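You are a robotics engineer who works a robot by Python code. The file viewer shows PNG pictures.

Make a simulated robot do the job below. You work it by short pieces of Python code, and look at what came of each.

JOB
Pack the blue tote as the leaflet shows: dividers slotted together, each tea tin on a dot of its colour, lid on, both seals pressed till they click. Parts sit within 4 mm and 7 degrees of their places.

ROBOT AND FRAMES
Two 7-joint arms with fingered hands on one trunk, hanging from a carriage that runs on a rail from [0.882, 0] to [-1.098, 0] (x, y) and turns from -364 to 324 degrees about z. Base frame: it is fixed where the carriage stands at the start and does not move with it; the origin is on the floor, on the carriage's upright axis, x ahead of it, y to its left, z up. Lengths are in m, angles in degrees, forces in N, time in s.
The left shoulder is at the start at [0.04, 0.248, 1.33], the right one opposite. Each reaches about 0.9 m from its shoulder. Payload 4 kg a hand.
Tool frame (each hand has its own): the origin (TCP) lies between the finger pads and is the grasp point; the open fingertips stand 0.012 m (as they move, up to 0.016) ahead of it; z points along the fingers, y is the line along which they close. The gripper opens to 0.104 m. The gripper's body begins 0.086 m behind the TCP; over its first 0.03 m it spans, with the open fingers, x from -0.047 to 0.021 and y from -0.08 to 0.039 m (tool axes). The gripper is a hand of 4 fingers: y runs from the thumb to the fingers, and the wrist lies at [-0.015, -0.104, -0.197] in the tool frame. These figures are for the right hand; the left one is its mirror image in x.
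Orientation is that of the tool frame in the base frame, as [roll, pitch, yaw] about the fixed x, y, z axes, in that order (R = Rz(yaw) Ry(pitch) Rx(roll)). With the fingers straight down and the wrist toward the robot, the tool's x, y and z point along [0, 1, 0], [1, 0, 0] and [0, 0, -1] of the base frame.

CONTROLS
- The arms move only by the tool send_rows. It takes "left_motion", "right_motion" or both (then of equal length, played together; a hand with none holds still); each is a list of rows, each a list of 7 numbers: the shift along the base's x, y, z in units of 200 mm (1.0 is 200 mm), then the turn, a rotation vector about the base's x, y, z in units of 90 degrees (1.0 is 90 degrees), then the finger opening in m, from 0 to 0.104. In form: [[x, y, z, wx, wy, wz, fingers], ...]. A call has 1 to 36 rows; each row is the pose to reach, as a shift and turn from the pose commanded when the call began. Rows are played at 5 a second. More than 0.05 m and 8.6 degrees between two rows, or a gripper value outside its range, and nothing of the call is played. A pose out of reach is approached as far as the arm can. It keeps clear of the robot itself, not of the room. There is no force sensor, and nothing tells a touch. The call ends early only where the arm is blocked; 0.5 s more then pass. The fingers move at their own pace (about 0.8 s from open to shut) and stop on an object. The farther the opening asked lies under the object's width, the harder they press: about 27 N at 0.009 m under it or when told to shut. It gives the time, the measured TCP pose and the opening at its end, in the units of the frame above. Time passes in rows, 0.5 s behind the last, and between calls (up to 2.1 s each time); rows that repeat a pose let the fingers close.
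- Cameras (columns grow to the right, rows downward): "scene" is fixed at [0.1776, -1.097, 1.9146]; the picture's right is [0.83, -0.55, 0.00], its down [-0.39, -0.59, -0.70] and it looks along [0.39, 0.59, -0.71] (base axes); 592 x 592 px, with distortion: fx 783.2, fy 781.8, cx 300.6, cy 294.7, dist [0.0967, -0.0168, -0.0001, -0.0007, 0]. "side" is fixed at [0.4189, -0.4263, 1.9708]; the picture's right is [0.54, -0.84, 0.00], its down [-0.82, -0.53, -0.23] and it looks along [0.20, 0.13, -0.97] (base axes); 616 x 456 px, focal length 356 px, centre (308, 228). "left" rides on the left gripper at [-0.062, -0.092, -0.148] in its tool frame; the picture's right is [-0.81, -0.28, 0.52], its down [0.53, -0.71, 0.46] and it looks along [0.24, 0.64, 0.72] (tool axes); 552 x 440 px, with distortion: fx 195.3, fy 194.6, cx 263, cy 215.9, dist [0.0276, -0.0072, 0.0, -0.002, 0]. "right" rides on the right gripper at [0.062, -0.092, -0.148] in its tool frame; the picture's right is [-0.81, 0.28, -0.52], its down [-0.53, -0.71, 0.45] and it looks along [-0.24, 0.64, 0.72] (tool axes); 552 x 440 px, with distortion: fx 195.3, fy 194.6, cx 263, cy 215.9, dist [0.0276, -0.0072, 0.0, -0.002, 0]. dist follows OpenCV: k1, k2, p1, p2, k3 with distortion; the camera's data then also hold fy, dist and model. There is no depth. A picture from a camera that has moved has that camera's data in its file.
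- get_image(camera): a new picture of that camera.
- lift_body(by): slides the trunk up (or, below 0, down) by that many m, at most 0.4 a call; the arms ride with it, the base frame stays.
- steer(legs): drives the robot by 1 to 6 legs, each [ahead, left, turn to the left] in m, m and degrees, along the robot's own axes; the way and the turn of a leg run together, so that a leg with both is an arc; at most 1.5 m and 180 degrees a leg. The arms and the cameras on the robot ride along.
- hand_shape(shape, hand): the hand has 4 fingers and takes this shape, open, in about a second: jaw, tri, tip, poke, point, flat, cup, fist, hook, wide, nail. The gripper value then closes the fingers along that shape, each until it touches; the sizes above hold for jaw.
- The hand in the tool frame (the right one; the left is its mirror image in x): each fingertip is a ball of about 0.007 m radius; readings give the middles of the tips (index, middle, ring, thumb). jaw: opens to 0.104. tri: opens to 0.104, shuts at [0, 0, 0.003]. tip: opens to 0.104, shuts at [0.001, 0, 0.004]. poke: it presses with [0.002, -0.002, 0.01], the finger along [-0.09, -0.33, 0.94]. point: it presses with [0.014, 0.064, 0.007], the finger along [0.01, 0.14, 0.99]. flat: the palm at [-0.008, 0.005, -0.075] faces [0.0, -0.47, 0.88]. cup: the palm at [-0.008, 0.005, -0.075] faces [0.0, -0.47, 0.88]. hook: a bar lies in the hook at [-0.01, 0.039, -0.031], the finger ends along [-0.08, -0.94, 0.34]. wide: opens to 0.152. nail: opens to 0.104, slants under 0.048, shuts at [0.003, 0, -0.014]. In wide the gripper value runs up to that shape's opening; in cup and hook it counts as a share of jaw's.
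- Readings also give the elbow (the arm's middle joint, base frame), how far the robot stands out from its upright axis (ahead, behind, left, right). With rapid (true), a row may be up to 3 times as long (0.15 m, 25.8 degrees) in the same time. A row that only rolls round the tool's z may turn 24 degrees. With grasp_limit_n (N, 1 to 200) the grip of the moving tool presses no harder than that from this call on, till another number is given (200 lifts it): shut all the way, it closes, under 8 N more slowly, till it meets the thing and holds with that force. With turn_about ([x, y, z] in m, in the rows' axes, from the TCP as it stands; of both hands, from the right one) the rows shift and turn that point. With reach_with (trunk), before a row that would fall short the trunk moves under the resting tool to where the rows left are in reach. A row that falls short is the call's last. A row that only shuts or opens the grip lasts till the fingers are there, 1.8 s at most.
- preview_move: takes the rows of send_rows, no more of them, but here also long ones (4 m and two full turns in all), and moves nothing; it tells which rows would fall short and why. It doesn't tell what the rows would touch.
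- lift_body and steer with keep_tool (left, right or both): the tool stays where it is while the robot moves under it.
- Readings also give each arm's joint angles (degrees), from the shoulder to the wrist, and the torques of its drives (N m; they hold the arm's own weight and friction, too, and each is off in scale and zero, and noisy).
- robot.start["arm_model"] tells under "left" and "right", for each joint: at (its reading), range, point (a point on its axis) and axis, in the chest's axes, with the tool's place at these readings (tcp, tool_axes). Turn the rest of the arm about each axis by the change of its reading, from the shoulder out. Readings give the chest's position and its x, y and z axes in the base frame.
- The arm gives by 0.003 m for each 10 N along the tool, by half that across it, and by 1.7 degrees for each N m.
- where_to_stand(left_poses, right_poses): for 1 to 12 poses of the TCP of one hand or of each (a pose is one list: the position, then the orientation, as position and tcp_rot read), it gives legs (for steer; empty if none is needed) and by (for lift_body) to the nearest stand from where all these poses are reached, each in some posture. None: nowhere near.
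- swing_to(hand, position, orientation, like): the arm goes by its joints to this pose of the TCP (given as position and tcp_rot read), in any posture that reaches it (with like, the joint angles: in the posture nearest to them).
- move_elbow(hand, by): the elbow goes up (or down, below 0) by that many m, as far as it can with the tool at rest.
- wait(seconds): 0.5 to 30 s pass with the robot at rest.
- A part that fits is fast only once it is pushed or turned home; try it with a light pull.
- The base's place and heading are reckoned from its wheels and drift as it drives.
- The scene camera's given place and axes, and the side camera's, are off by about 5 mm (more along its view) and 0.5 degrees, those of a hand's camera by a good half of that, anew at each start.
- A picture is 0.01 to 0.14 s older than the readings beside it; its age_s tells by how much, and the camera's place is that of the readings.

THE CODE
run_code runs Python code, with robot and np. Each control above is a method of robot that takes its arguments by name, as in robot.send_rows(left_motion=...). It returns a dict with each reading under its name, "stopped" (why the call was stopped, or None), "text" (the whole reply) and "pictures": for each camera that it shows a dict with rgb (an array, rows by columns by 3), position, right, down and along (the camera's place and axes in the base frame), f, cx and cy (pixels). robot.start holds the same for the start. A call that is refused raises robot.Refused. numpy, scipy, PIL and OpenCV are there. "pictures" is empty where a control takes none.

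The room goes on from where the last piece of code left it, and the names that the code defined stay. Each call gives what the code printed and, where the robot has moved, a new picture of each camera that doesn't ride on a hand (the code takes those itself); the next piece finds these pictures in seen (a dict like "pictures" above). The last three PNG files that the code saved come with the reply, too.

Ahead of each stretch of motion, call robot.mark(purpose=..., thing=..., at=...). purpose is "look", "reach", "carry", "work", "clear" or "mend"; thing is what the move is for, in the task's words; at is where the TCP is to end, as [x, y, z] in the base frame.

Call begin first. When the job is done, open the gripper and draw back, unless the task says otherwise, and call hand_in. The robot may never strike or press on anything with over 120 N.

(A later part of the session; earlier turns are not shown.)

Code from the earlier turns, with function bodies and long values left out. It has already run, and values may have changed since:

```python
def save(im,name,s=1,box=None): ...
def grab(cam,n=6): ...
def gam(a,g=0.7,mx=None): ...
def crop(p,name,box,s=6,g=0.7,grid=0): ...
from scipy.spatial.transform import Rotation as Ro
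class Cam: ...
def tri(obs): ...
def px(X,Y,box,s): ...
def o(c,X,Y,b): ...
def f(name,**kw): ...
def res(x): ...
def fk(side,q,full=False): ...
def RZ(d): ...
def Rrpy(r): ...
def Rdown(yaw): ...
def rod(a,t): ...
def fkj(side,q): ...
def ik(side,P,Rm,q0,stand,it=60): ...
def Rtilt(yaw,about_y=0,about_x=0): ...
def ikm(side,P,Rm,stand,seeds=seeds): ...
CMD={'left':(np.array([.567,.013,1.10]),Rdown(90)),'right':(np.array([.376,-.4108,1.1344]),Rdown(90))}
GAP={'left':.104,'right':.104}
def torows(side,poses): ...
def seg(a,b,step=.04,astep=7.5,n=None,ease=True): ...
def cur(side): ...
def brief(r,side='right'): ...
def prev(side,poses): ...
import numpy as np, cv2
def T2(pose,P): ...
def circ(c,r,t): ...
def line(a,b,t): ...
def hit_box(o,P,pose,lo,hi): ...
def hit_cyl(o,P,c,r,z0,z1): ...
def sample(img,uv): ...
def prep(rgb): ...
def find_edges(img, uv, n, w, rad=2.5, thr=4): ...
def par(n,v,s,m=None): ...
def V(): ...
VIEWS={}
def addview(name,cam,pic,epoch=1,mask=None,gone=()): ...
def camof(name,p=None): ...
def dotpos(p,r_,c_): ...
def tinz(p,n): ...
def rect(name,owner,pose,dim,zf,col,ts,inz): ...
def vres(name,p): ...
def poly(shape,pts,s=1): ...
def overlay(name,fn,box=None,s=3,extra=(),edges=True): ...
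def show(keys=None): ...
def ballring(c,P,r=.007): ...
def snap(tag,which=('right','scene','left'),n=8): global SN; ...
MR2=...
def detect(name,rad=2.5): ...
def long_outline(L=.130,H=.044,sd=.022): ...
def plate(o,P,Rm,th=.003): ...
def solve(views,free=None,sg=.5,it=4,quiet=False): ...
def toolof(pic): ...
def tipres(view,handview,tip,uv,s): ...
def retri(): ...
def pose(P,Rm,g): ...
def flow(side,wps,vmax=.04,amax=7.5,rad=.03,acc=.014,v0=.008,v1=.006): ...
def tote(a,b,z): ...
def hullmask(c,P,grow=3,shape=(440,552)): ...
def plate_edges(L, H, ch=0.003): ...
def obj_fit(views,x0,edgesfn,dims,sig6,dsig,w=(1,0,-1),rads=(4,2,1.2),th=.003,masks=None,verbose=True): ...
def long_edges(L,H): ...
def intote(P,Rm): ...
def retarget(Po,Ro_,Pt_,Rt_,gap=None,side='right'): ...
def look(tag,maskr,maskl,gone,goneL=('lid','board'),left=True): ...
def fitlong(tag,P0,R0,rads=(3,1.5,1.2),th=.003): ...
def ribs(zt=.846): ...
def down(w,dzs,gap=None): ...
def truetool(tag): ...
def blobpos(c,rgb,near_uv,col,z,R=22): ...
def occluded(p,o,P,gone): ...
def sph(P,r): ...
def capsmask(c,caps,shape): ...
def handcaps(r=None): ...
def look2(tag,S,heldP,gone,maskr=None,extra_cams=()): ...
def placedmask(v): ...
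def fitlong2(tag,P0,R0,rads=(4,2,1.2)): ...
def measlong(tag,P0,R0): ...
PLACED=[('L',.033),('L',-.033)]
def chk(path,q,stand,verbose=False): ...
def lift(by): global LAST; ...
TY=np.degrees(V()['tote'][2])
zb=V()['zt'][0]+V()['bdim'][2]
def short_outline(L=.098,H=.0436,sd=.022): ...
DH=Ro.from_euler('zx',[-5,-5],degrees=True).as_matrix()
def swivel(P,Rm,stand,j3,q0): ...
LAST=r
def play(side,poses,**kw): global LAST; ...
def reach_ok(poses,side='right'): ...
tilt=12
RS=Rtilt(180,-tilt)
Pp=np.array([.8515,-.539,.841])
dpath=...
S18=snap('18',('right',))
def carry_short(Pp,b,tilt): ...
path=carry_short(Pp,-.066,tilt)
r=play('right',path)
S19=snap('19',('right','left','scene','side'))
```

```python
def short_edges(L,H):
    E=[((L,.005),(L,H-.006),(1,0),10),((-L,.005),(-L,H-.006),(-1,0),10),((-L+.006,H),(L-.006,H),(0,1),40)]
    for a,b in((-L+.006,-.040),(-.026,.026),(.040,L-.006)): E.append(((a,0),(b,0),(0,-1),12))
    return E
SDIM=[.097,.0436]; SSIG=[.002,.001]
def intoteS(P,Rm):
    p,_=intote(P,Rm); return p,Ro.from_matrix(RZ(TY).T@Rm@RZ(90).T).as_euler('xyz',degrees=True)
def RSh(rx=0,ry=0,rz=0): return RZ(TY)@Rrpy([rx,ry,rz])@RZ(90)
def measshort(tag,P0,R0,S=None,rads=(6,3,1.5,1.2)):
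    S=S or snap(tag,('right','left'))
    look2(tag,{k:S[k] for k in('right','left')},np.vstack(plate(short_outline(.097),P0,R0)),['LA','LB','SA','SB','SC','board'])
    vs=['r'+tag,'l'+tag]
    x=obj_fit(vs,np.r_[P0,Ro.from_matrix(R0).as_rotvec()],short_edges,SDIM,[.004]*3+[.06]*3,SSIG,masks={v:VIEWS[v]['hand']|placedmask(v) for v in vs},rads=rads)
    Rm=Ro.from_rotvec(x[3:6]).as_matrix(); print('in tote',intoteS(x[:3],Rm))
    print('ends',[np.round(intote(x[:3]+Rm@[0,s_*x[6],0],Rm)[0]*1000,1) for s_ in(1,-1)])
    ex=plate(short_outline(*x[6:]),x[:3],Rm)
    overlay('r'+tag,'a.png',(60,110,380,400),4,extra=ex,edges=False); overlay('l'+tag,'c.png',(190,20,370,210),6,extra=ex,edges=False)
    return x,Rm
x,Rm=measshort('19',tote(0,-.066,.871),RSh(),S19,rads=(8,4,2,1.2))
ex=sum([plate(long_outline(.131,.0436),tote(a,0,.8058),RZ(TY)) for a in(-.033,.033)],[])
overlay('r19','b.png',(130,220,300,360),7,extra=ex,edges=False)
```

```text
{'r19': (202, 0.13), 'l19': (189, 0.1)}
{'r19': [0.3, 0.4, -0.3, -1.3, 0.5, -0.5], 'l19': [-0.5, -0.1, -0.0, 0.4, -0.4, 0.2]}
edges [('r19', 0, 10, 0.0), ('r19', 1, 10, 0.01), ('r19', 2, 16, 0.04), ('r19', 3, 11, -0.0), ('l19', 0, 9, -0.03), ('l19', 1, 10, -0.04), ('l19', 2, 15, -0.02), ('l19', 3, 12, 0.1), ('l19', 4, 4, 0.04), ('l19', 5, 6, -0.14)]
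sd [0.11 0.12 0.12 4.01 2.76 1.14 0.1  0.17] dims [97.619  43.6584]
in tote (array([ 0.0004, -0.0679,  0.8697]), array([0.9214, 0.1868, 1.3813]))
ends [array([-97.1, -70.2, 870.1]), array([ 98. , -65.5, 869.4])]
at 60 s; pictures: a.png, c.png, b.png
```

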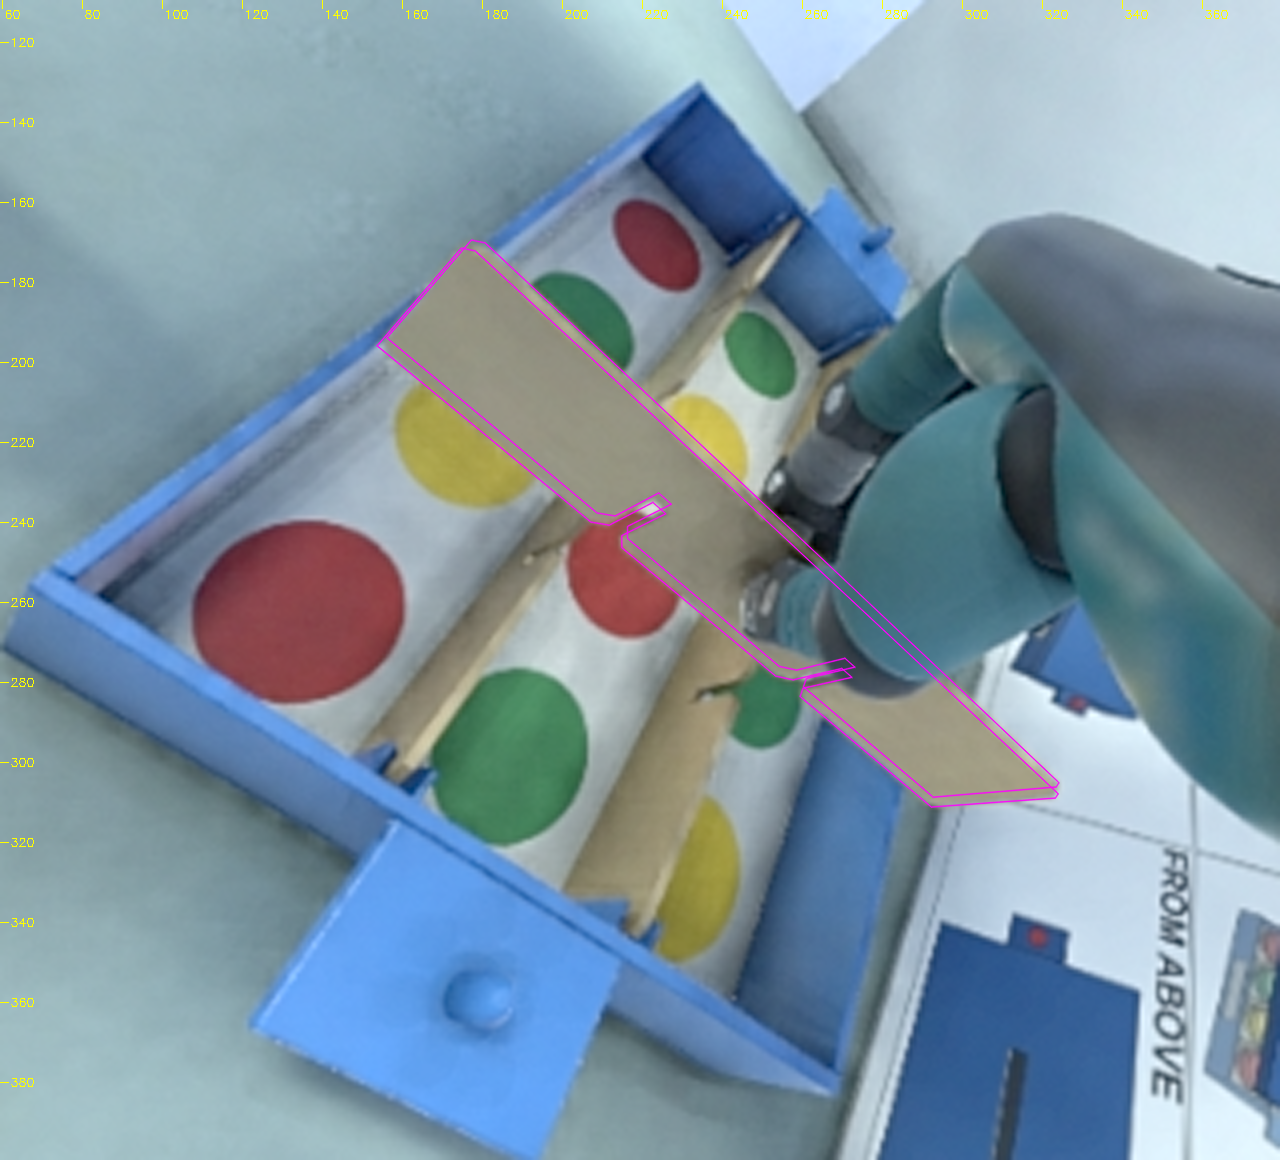

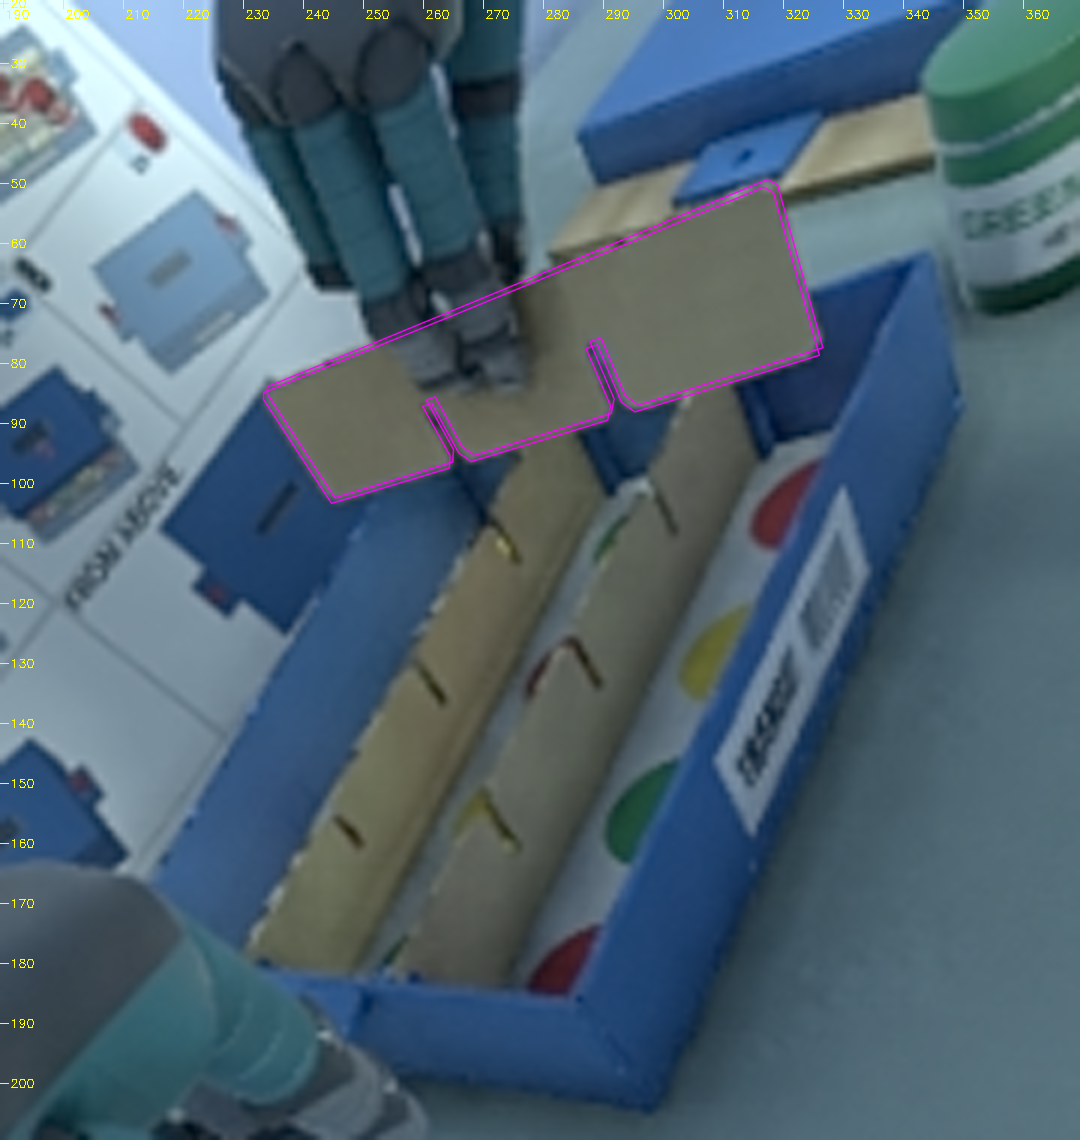

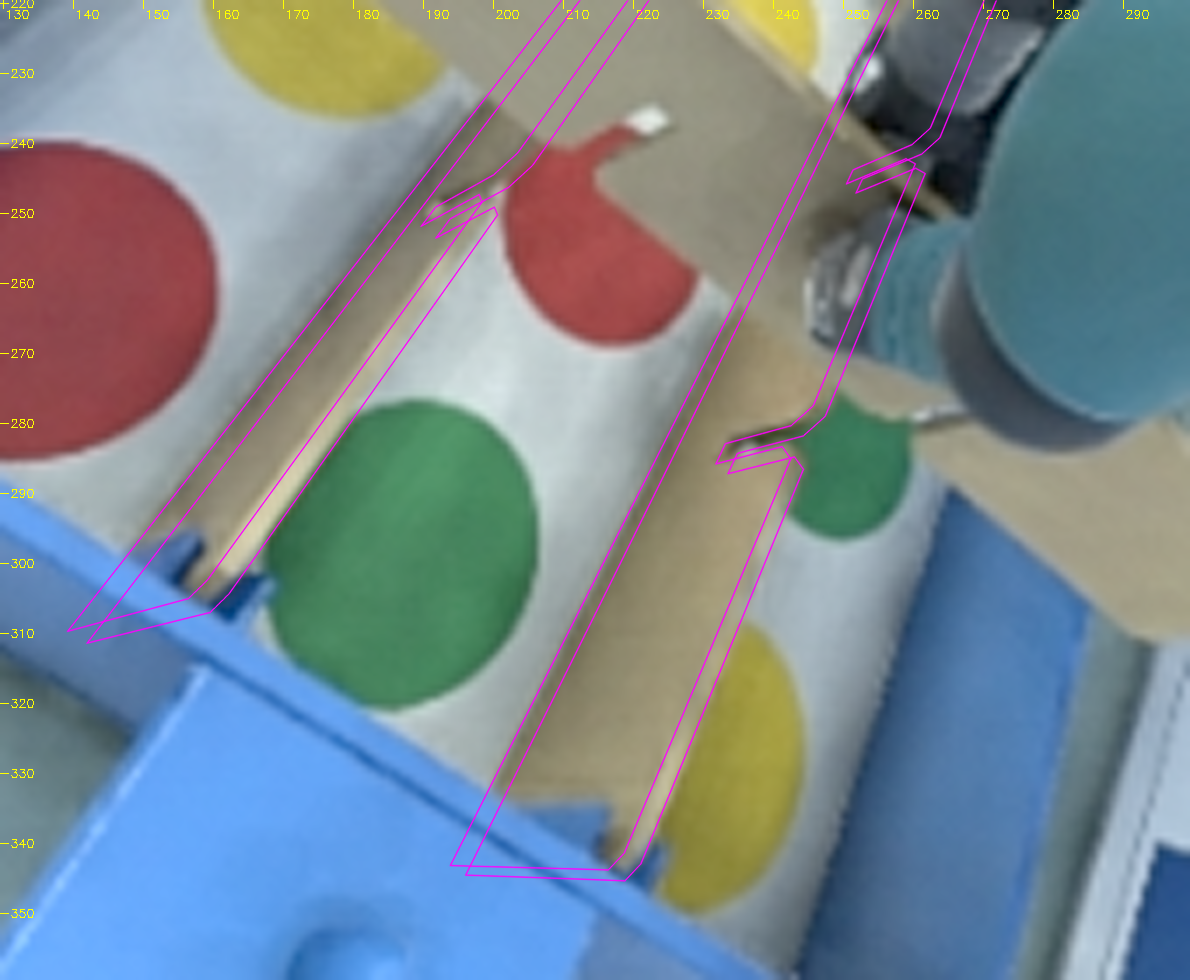

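```python
SDIM=[.0976,.0436]; SSIG=[.0001,.0002]
def start_short(x,Rm,b,tag):
    wA=retarget(x[:3],Rm,tote(0,b,.858),RSh()); wB=retarget(x[:3],Rm,tote(0,b,.841),RSh())
    path=seg(cur('right'),wA,n=2)+seg(wA,wB,n=4); assert reach_ok(path)
    play('right',path)
    return measshort(tag,tote(0,b,.841),RSh(),rads=(4,2,1.2))
x,Rm=start_short(x,Rm,-.066,'20')
```

```text
t 62.5 stopped None | right [0.7529, 0.0531, 0.8737] [177.1, 12.8, -164.5] gap 0.0 q [67.9, 48.2, -99.3, 109.4, 78.5, -30.7, -36.9] chest [0.3064, 0.0013, 1.2826]
   err mm [ 0.3  0.5 -0.5] deg [ 0.01 -0.29 -0.07]
{'r20': (187, 0.09), 'l20': (179, 0.11)}
{'r20': [-1.0, -0.4, -0.1, -1.0, -0.1, -0.2], 'l20': [-0.4, -0.1, 0.1, 0.4, -0.4, 0.3]}
edges [('r20', 0, 7, -0.07), ('r20', 1, 10, -0.0), ('r20', 2, 16, 0.02), ('r20', 3, 11, -0.04), ('r20', 5, 3, 0.26), ('l20', 0, 9, 0.09), ('l20', 1, 10, -0.04), ('l20', 2, 20, -0.0), ('l20', 3, 9, 0.01)]
sd [0.1  0.13 0.15 3.3  3.12 0.97 0.07 0.15] dims [97.6181 43.5776]
in tote (array([ 0.0004, -0.0651,  0.8418]), array([-0.7554, -0.6576,  0.1204]))
ends [array([-97.2, -65.3, 840.7]), array([ 98. , -64.9, 843. ])]
at 62 s; pictures: scene, side, a.png, c.png
```

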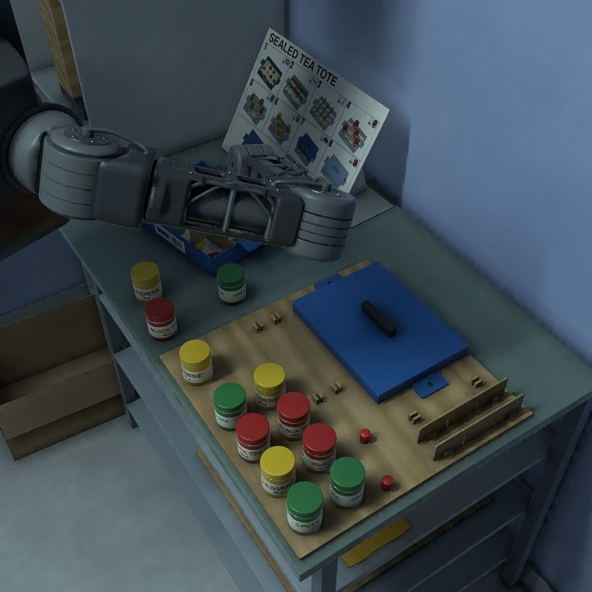

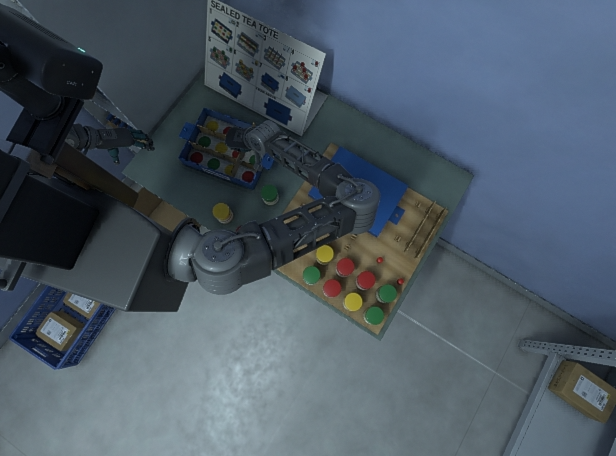

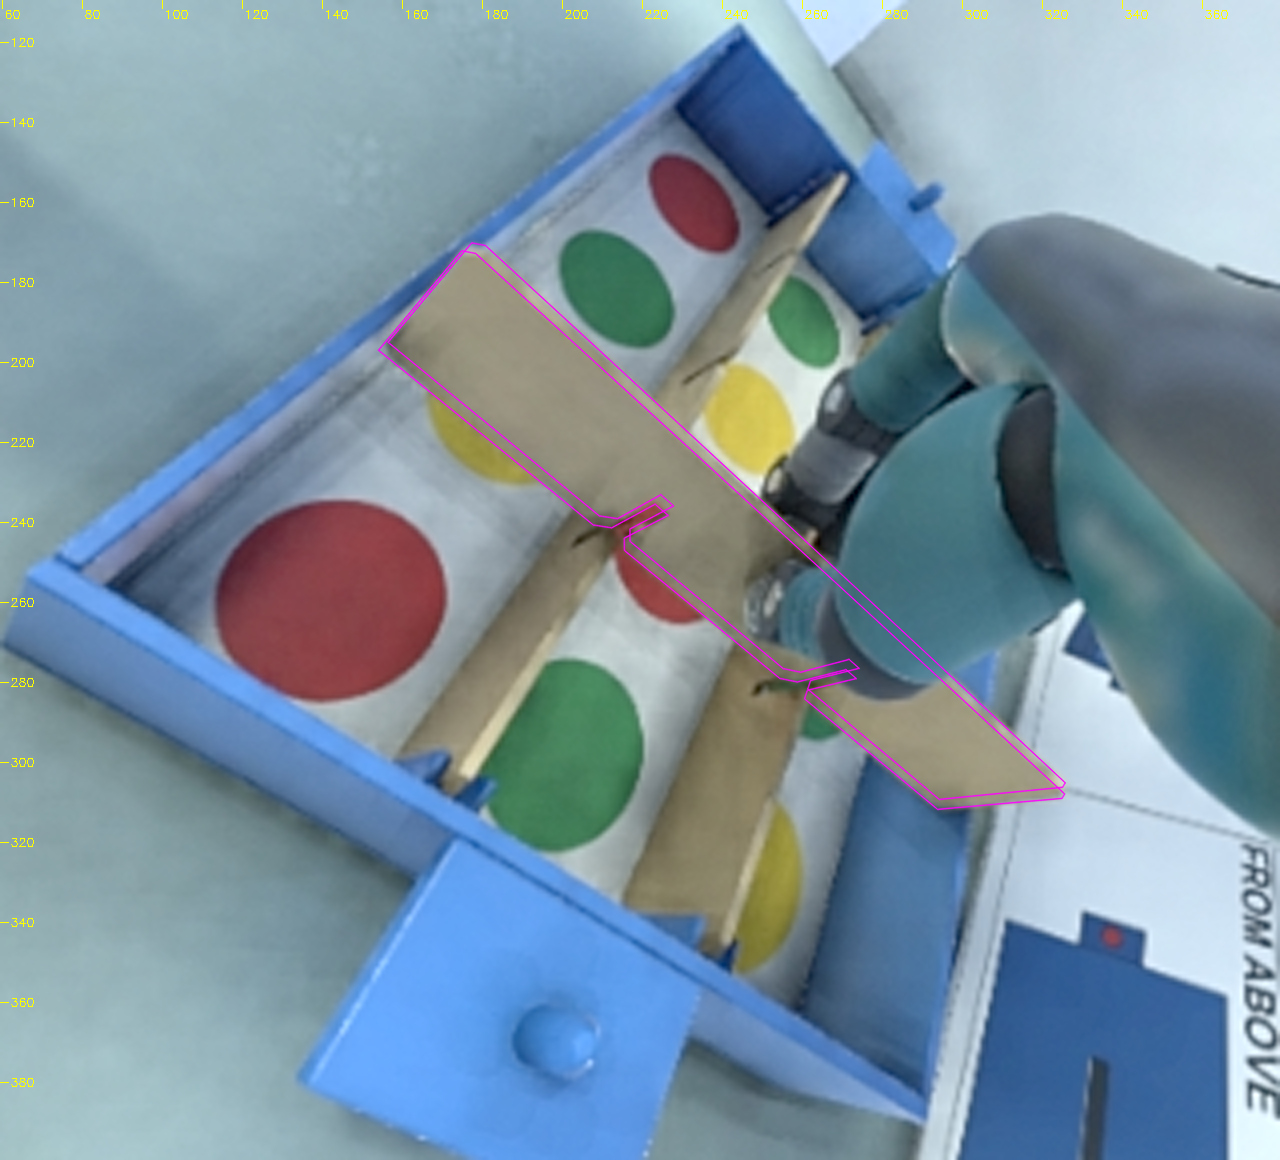

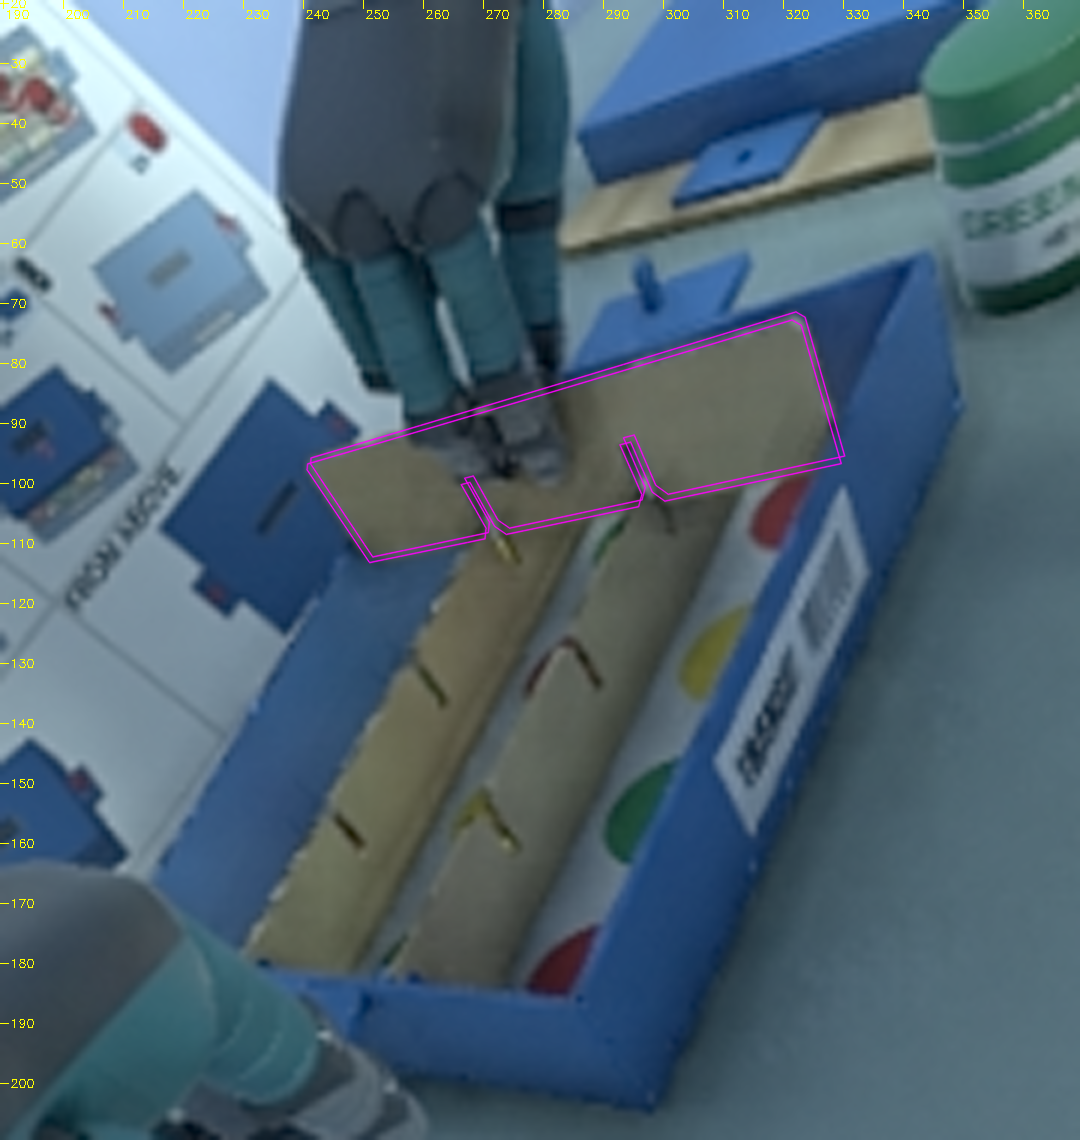

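```python
def finish_short(x,Rm,b,tag):
    wA=retarget(x[:3],Rm,tote(0,b,.832),RSh()); wB=retarget(x[:3],Rm,tote(0,b,.8052),RSh())
    path=seg(cur('right'),wA,n=2)+[seg(wA,wB,n=100)[i] for i in(14,32,55,75,90,99)]; assert reach_ok(path)
    play('right',path)
    return measshort(tag,tote(0,b,.806),RSh(),rads=(3,1.5,1.2))
x,Rm=finish_short(x,Rm,-.0658,'21'); print(LAST['right_fingertips'])
overlay('r21','b.png',(60,90,380,400),4,edges=False)
```

```text
t 64.4 stopped None | right [0.7528, 0.0524, 0.8375] [176.3, 12.2, -164.6] gap 0.0 q [65.3, 46.2, -101.3, 104.6, 81.3, -26.7, -41.8] chest [0.3064, 0.0012, 1.283]
   err mm [-0.   0.8 -0.1] deg [-0.   -0.3   0.11]
{'r21': (188, 0.12), 'l21': (165, 0.11)}
{'r21': [-1.8, -0.7, 0.7, -1.9, -0.3, -0.2], 'l21': [-0.5, -0.1, 0.1, 0.3, -0.4, 0.2]}
edges [('r21', 0, 10, -0.13), ('r21', 1, 10, -0.01), ('r21', 2, 11, 0.0), ('r21', 3, 3, -0.01), ('l21', 0, 4, 0.98), ('l21', 1, 9, -0.12), ('l21', 2, 6, -0.11), ('l21', 5, 4, -0.07)]
sd [0.11 0.21 0.2  5.2  4.52 1.49 0.08 0.17] dims [97.6445 43.6384]
in tote (array([ 0.0008, -0.0652,  0.8063]), array([ 0.2099, -0.1084, -0.1382]))
ends [array([-96.8, -65. , 806.1]), array([ 98.4, -65.5, 806.5])]
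[[0.0084, 0.0029, 0.0026], [-0.0088, 0.0017, 0.0034], [-0.0247, -0.0044, -0.0654], [-0.0003, -0.0092, 0.002]]
at 64 s; pictures: scene, side, a.png, c.png, b.png
```

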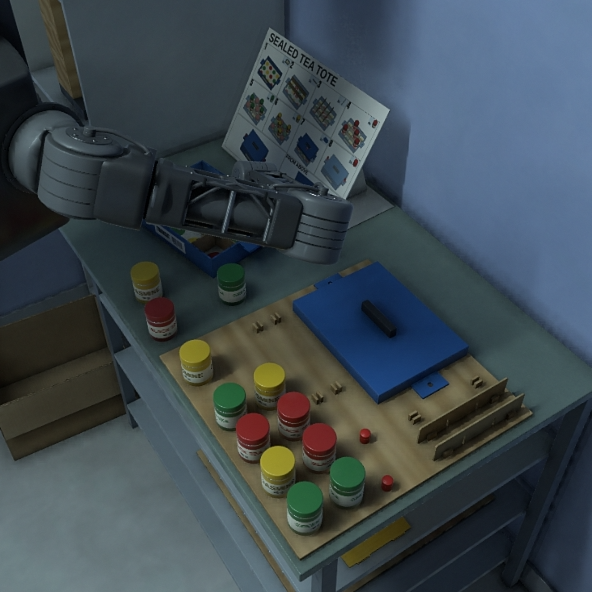

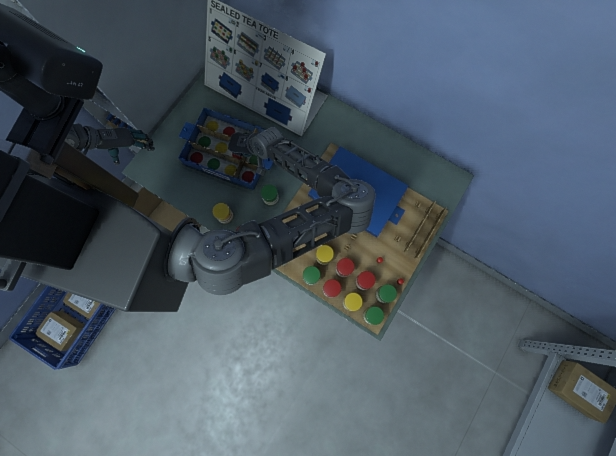

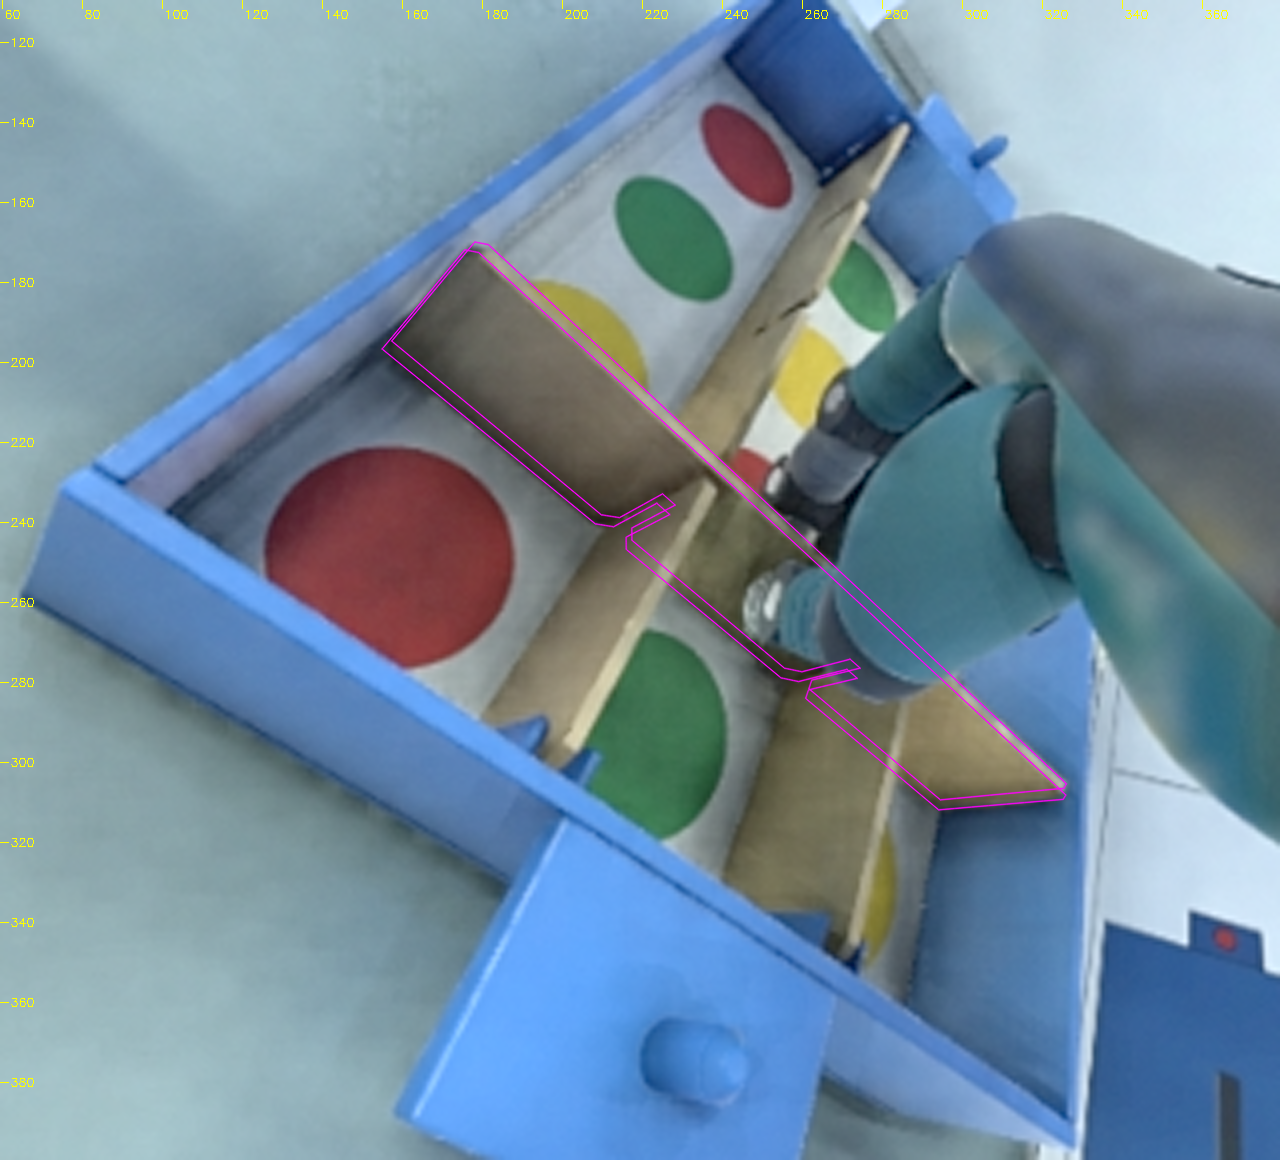

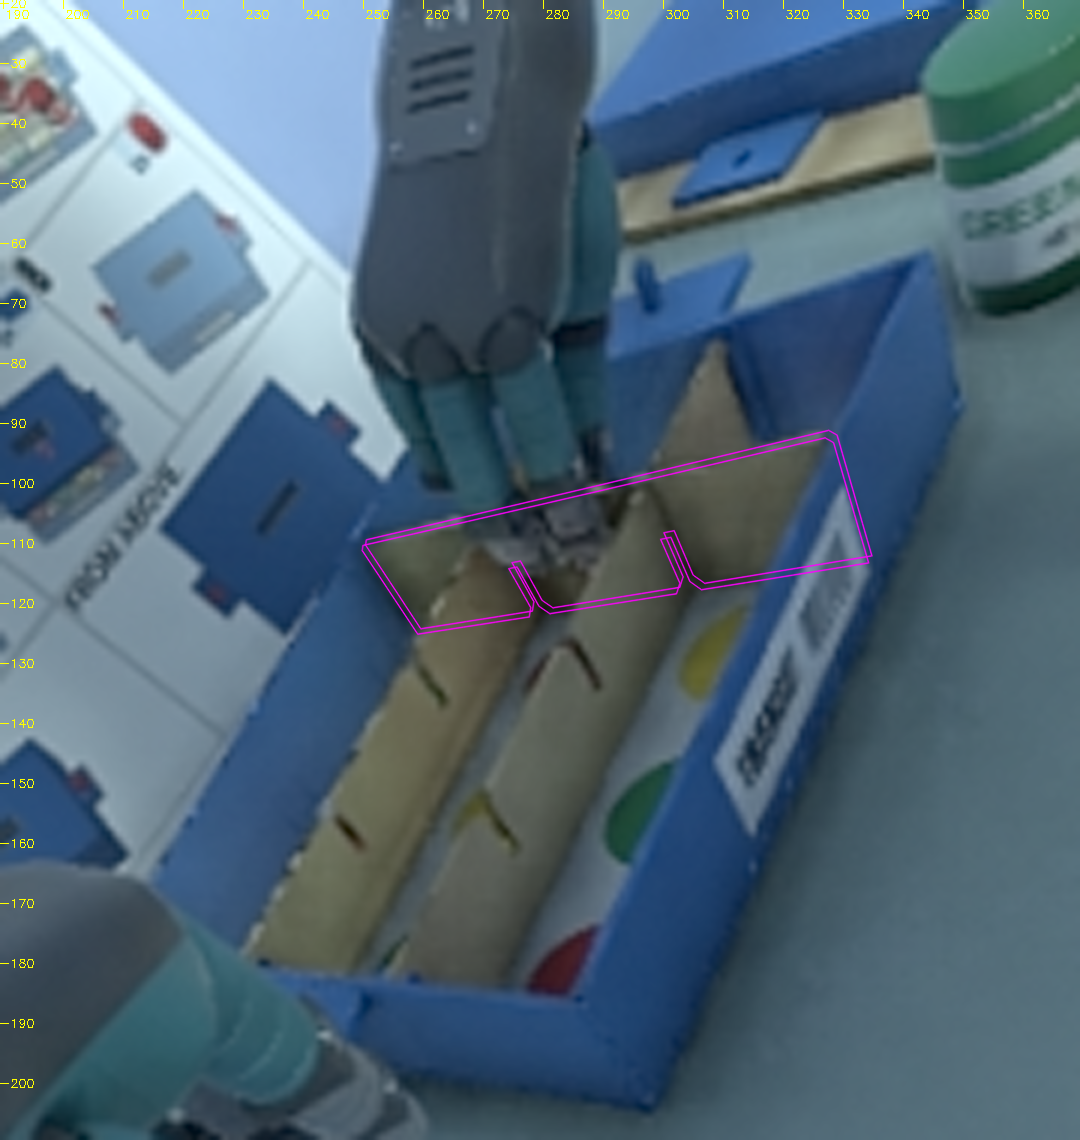

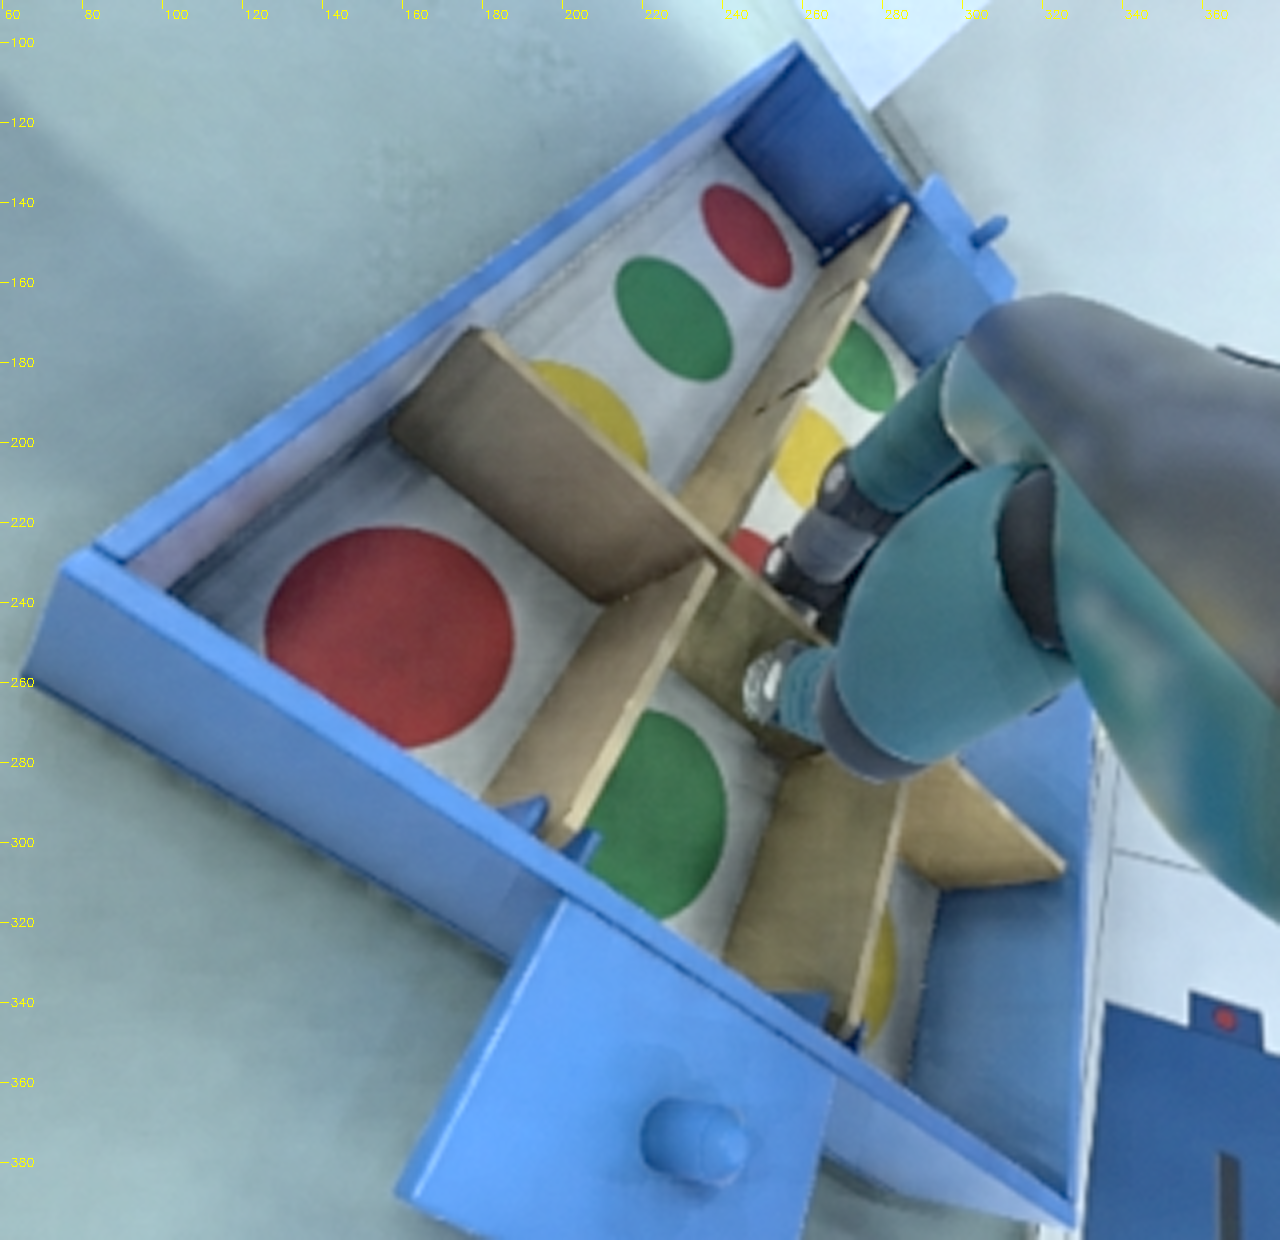

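```python
PLACED.append(('S',-.0655))
print(LAST['right_elbow'])
def goto_short(y,tilt,zv=.895):
    P,Rc,_=cur('right'); g0=GAP['right']; GAP['right']=.024; Rs=Rtilt(180,-tilt); xg=.8525-.003*np.sin(np.radians(tilt))
    path=flow('right',[(P+[0,0,.06],Rc,.024),([xg,y,zv],Rs,.024),([xg,y,.865],Rs,.022)],vmax=.042,rad=.025)
    GAP['right']=g0
    d=[pose([xg,y,z],Rs,g_) for z,g_ in[(.854,.021),(.845,.019),(.841,.018)]]+[pose([xg,y,.841],Rs,0.)]
    return path,d
for y in(-.579,-.619):
    for tilt in(5,10,14,18,22,26):
        path,d=goto_short(y,tilt); print(y,tilt,reach_ok(path+d))
```

```text
[0.6789, -0.3757, 1.1746]
-0.579 5 True
-0.579 10 True
-0.579 14 True
-0.579 18 True
-0.579 22 True
right hand would fall short: row 19, 20, 21, 22, 23, 24 (row 19: joint 5 at its end (1 is at the shoulder); short by 0.017 m and 0.0 degrees; another posture of the arm reaches the last pose; with reach_with the robot looks for a place from which the rows are in reach)
-0.579 26 False
right hand would fall short: row 20, 21, 22, 23, 24, 25 (row 20: the arm is stretched; short by 0.021 m and 0.0 degrees; the last pose is in reach with the trunk moved by -0.1 m; with reach_with the robot looks for a place from which the rows are in reach)
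-0.619 5 False
right hand would fall short: row 20, 21, 22, 23, 24, 25 (row 20: the arm is stretched; short by 0.006 m and 0.0 degrees; the last pose is in reach with the trunk moved by -0.05 m; with reach_with the robot looks for a place from which the rows are in reach)
-0.619 10 False
right hand would fall short: row 22, 23, 24, 25 (row 22: the arm is stretched; short by 0.007 m and 0.0 degrees; the last pose is in reach with the trunk moved by -0.05 m; with reach_with the robot looks for a place from which the rows are in reach)
-0.619 14 False
-0.619 18 True
-0.619 22 True
-0.619 26 True
at 64 s; pictures: scene, side
```

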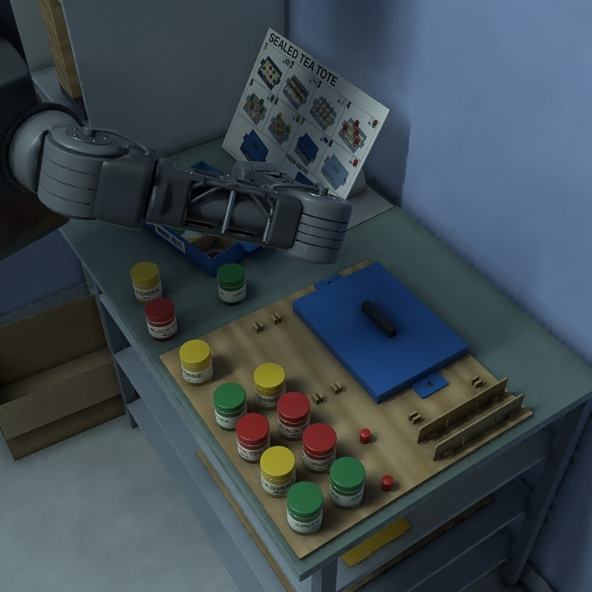

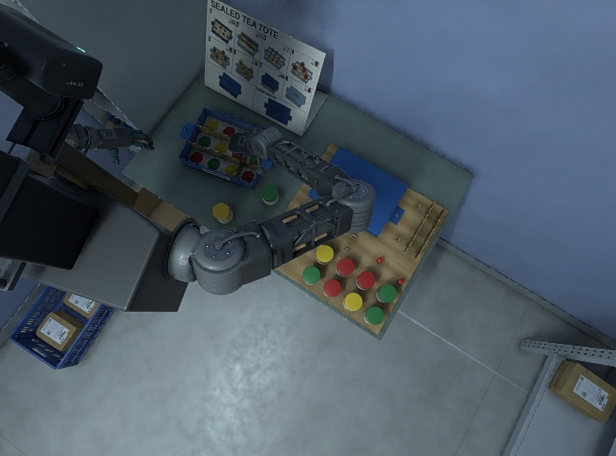

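```python
def release(thing,g=.024):
    P,Rc,_=cur('right'); robot.mark(purpose='clear',thing=thing,at=list(map(float,P+[0,0,.05]))); play('right',[(P,Rc,g)])
def approach_short(y,tilt,name,tag):
    path,d=goto_short(y,tilt,.90); assert reach_ok(path+d)
    robot.mark(purpose='reach',thing=name,at=list(map(float,d[-1][0])))
    play('right',path)
    S=snap(tag,('right','side')); look2(tag,{'right':S['right']},None,['LA','LB','SA'],maskr=MR2)
    print(truetool('r'+tag)[0])
    overlay('r'+tag,'a.png',(60,130,380,400),4,extra=plate(short_outline(.0976),np.array([.8528,y-.003,zb]),RZ(90)),edges=False)
    crop(S['side'],'b.png',(170,95,460,345),4)
    return d
release('short divider')
d=approach_short(-.579,14,'second short divider','22')
```

```text
t 65.9 stopped None | right [0.7528, 0.0524, 0.8375] [176.3, 12.2, -164.6] gap 0.0267 q [65.3, 46.3, -101.3, 104.6, 81.3, -26.8, -41.8] chest [0.3064, 0.0012, 1.283]
   err mm [-0.   0.8 -0.1] deg [-0.   -0.3   0.11]
t 70.4 stopped None | right [0.851, -0.58, 0.8653] [-179.9, 14.2, -179.9] gap 0.0228 q [52.0, 79.6, -91.4, 43.7, 156.6, -72.3, -140.3] chest [0.3067, -0.0004, 1.2835]
   err mm [-0.8 -1.   0.3] deg [-0.1  -0.2   0.08]
{'r22': (128, 0.14)}
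{'r22': [0.0, -0.0, -0.0, -0.0, -0.0, -0.1]}
[ 0.8527 -0.5808  0.8657]
at 70 s; pictures: scene, side, a.png, b.png
```

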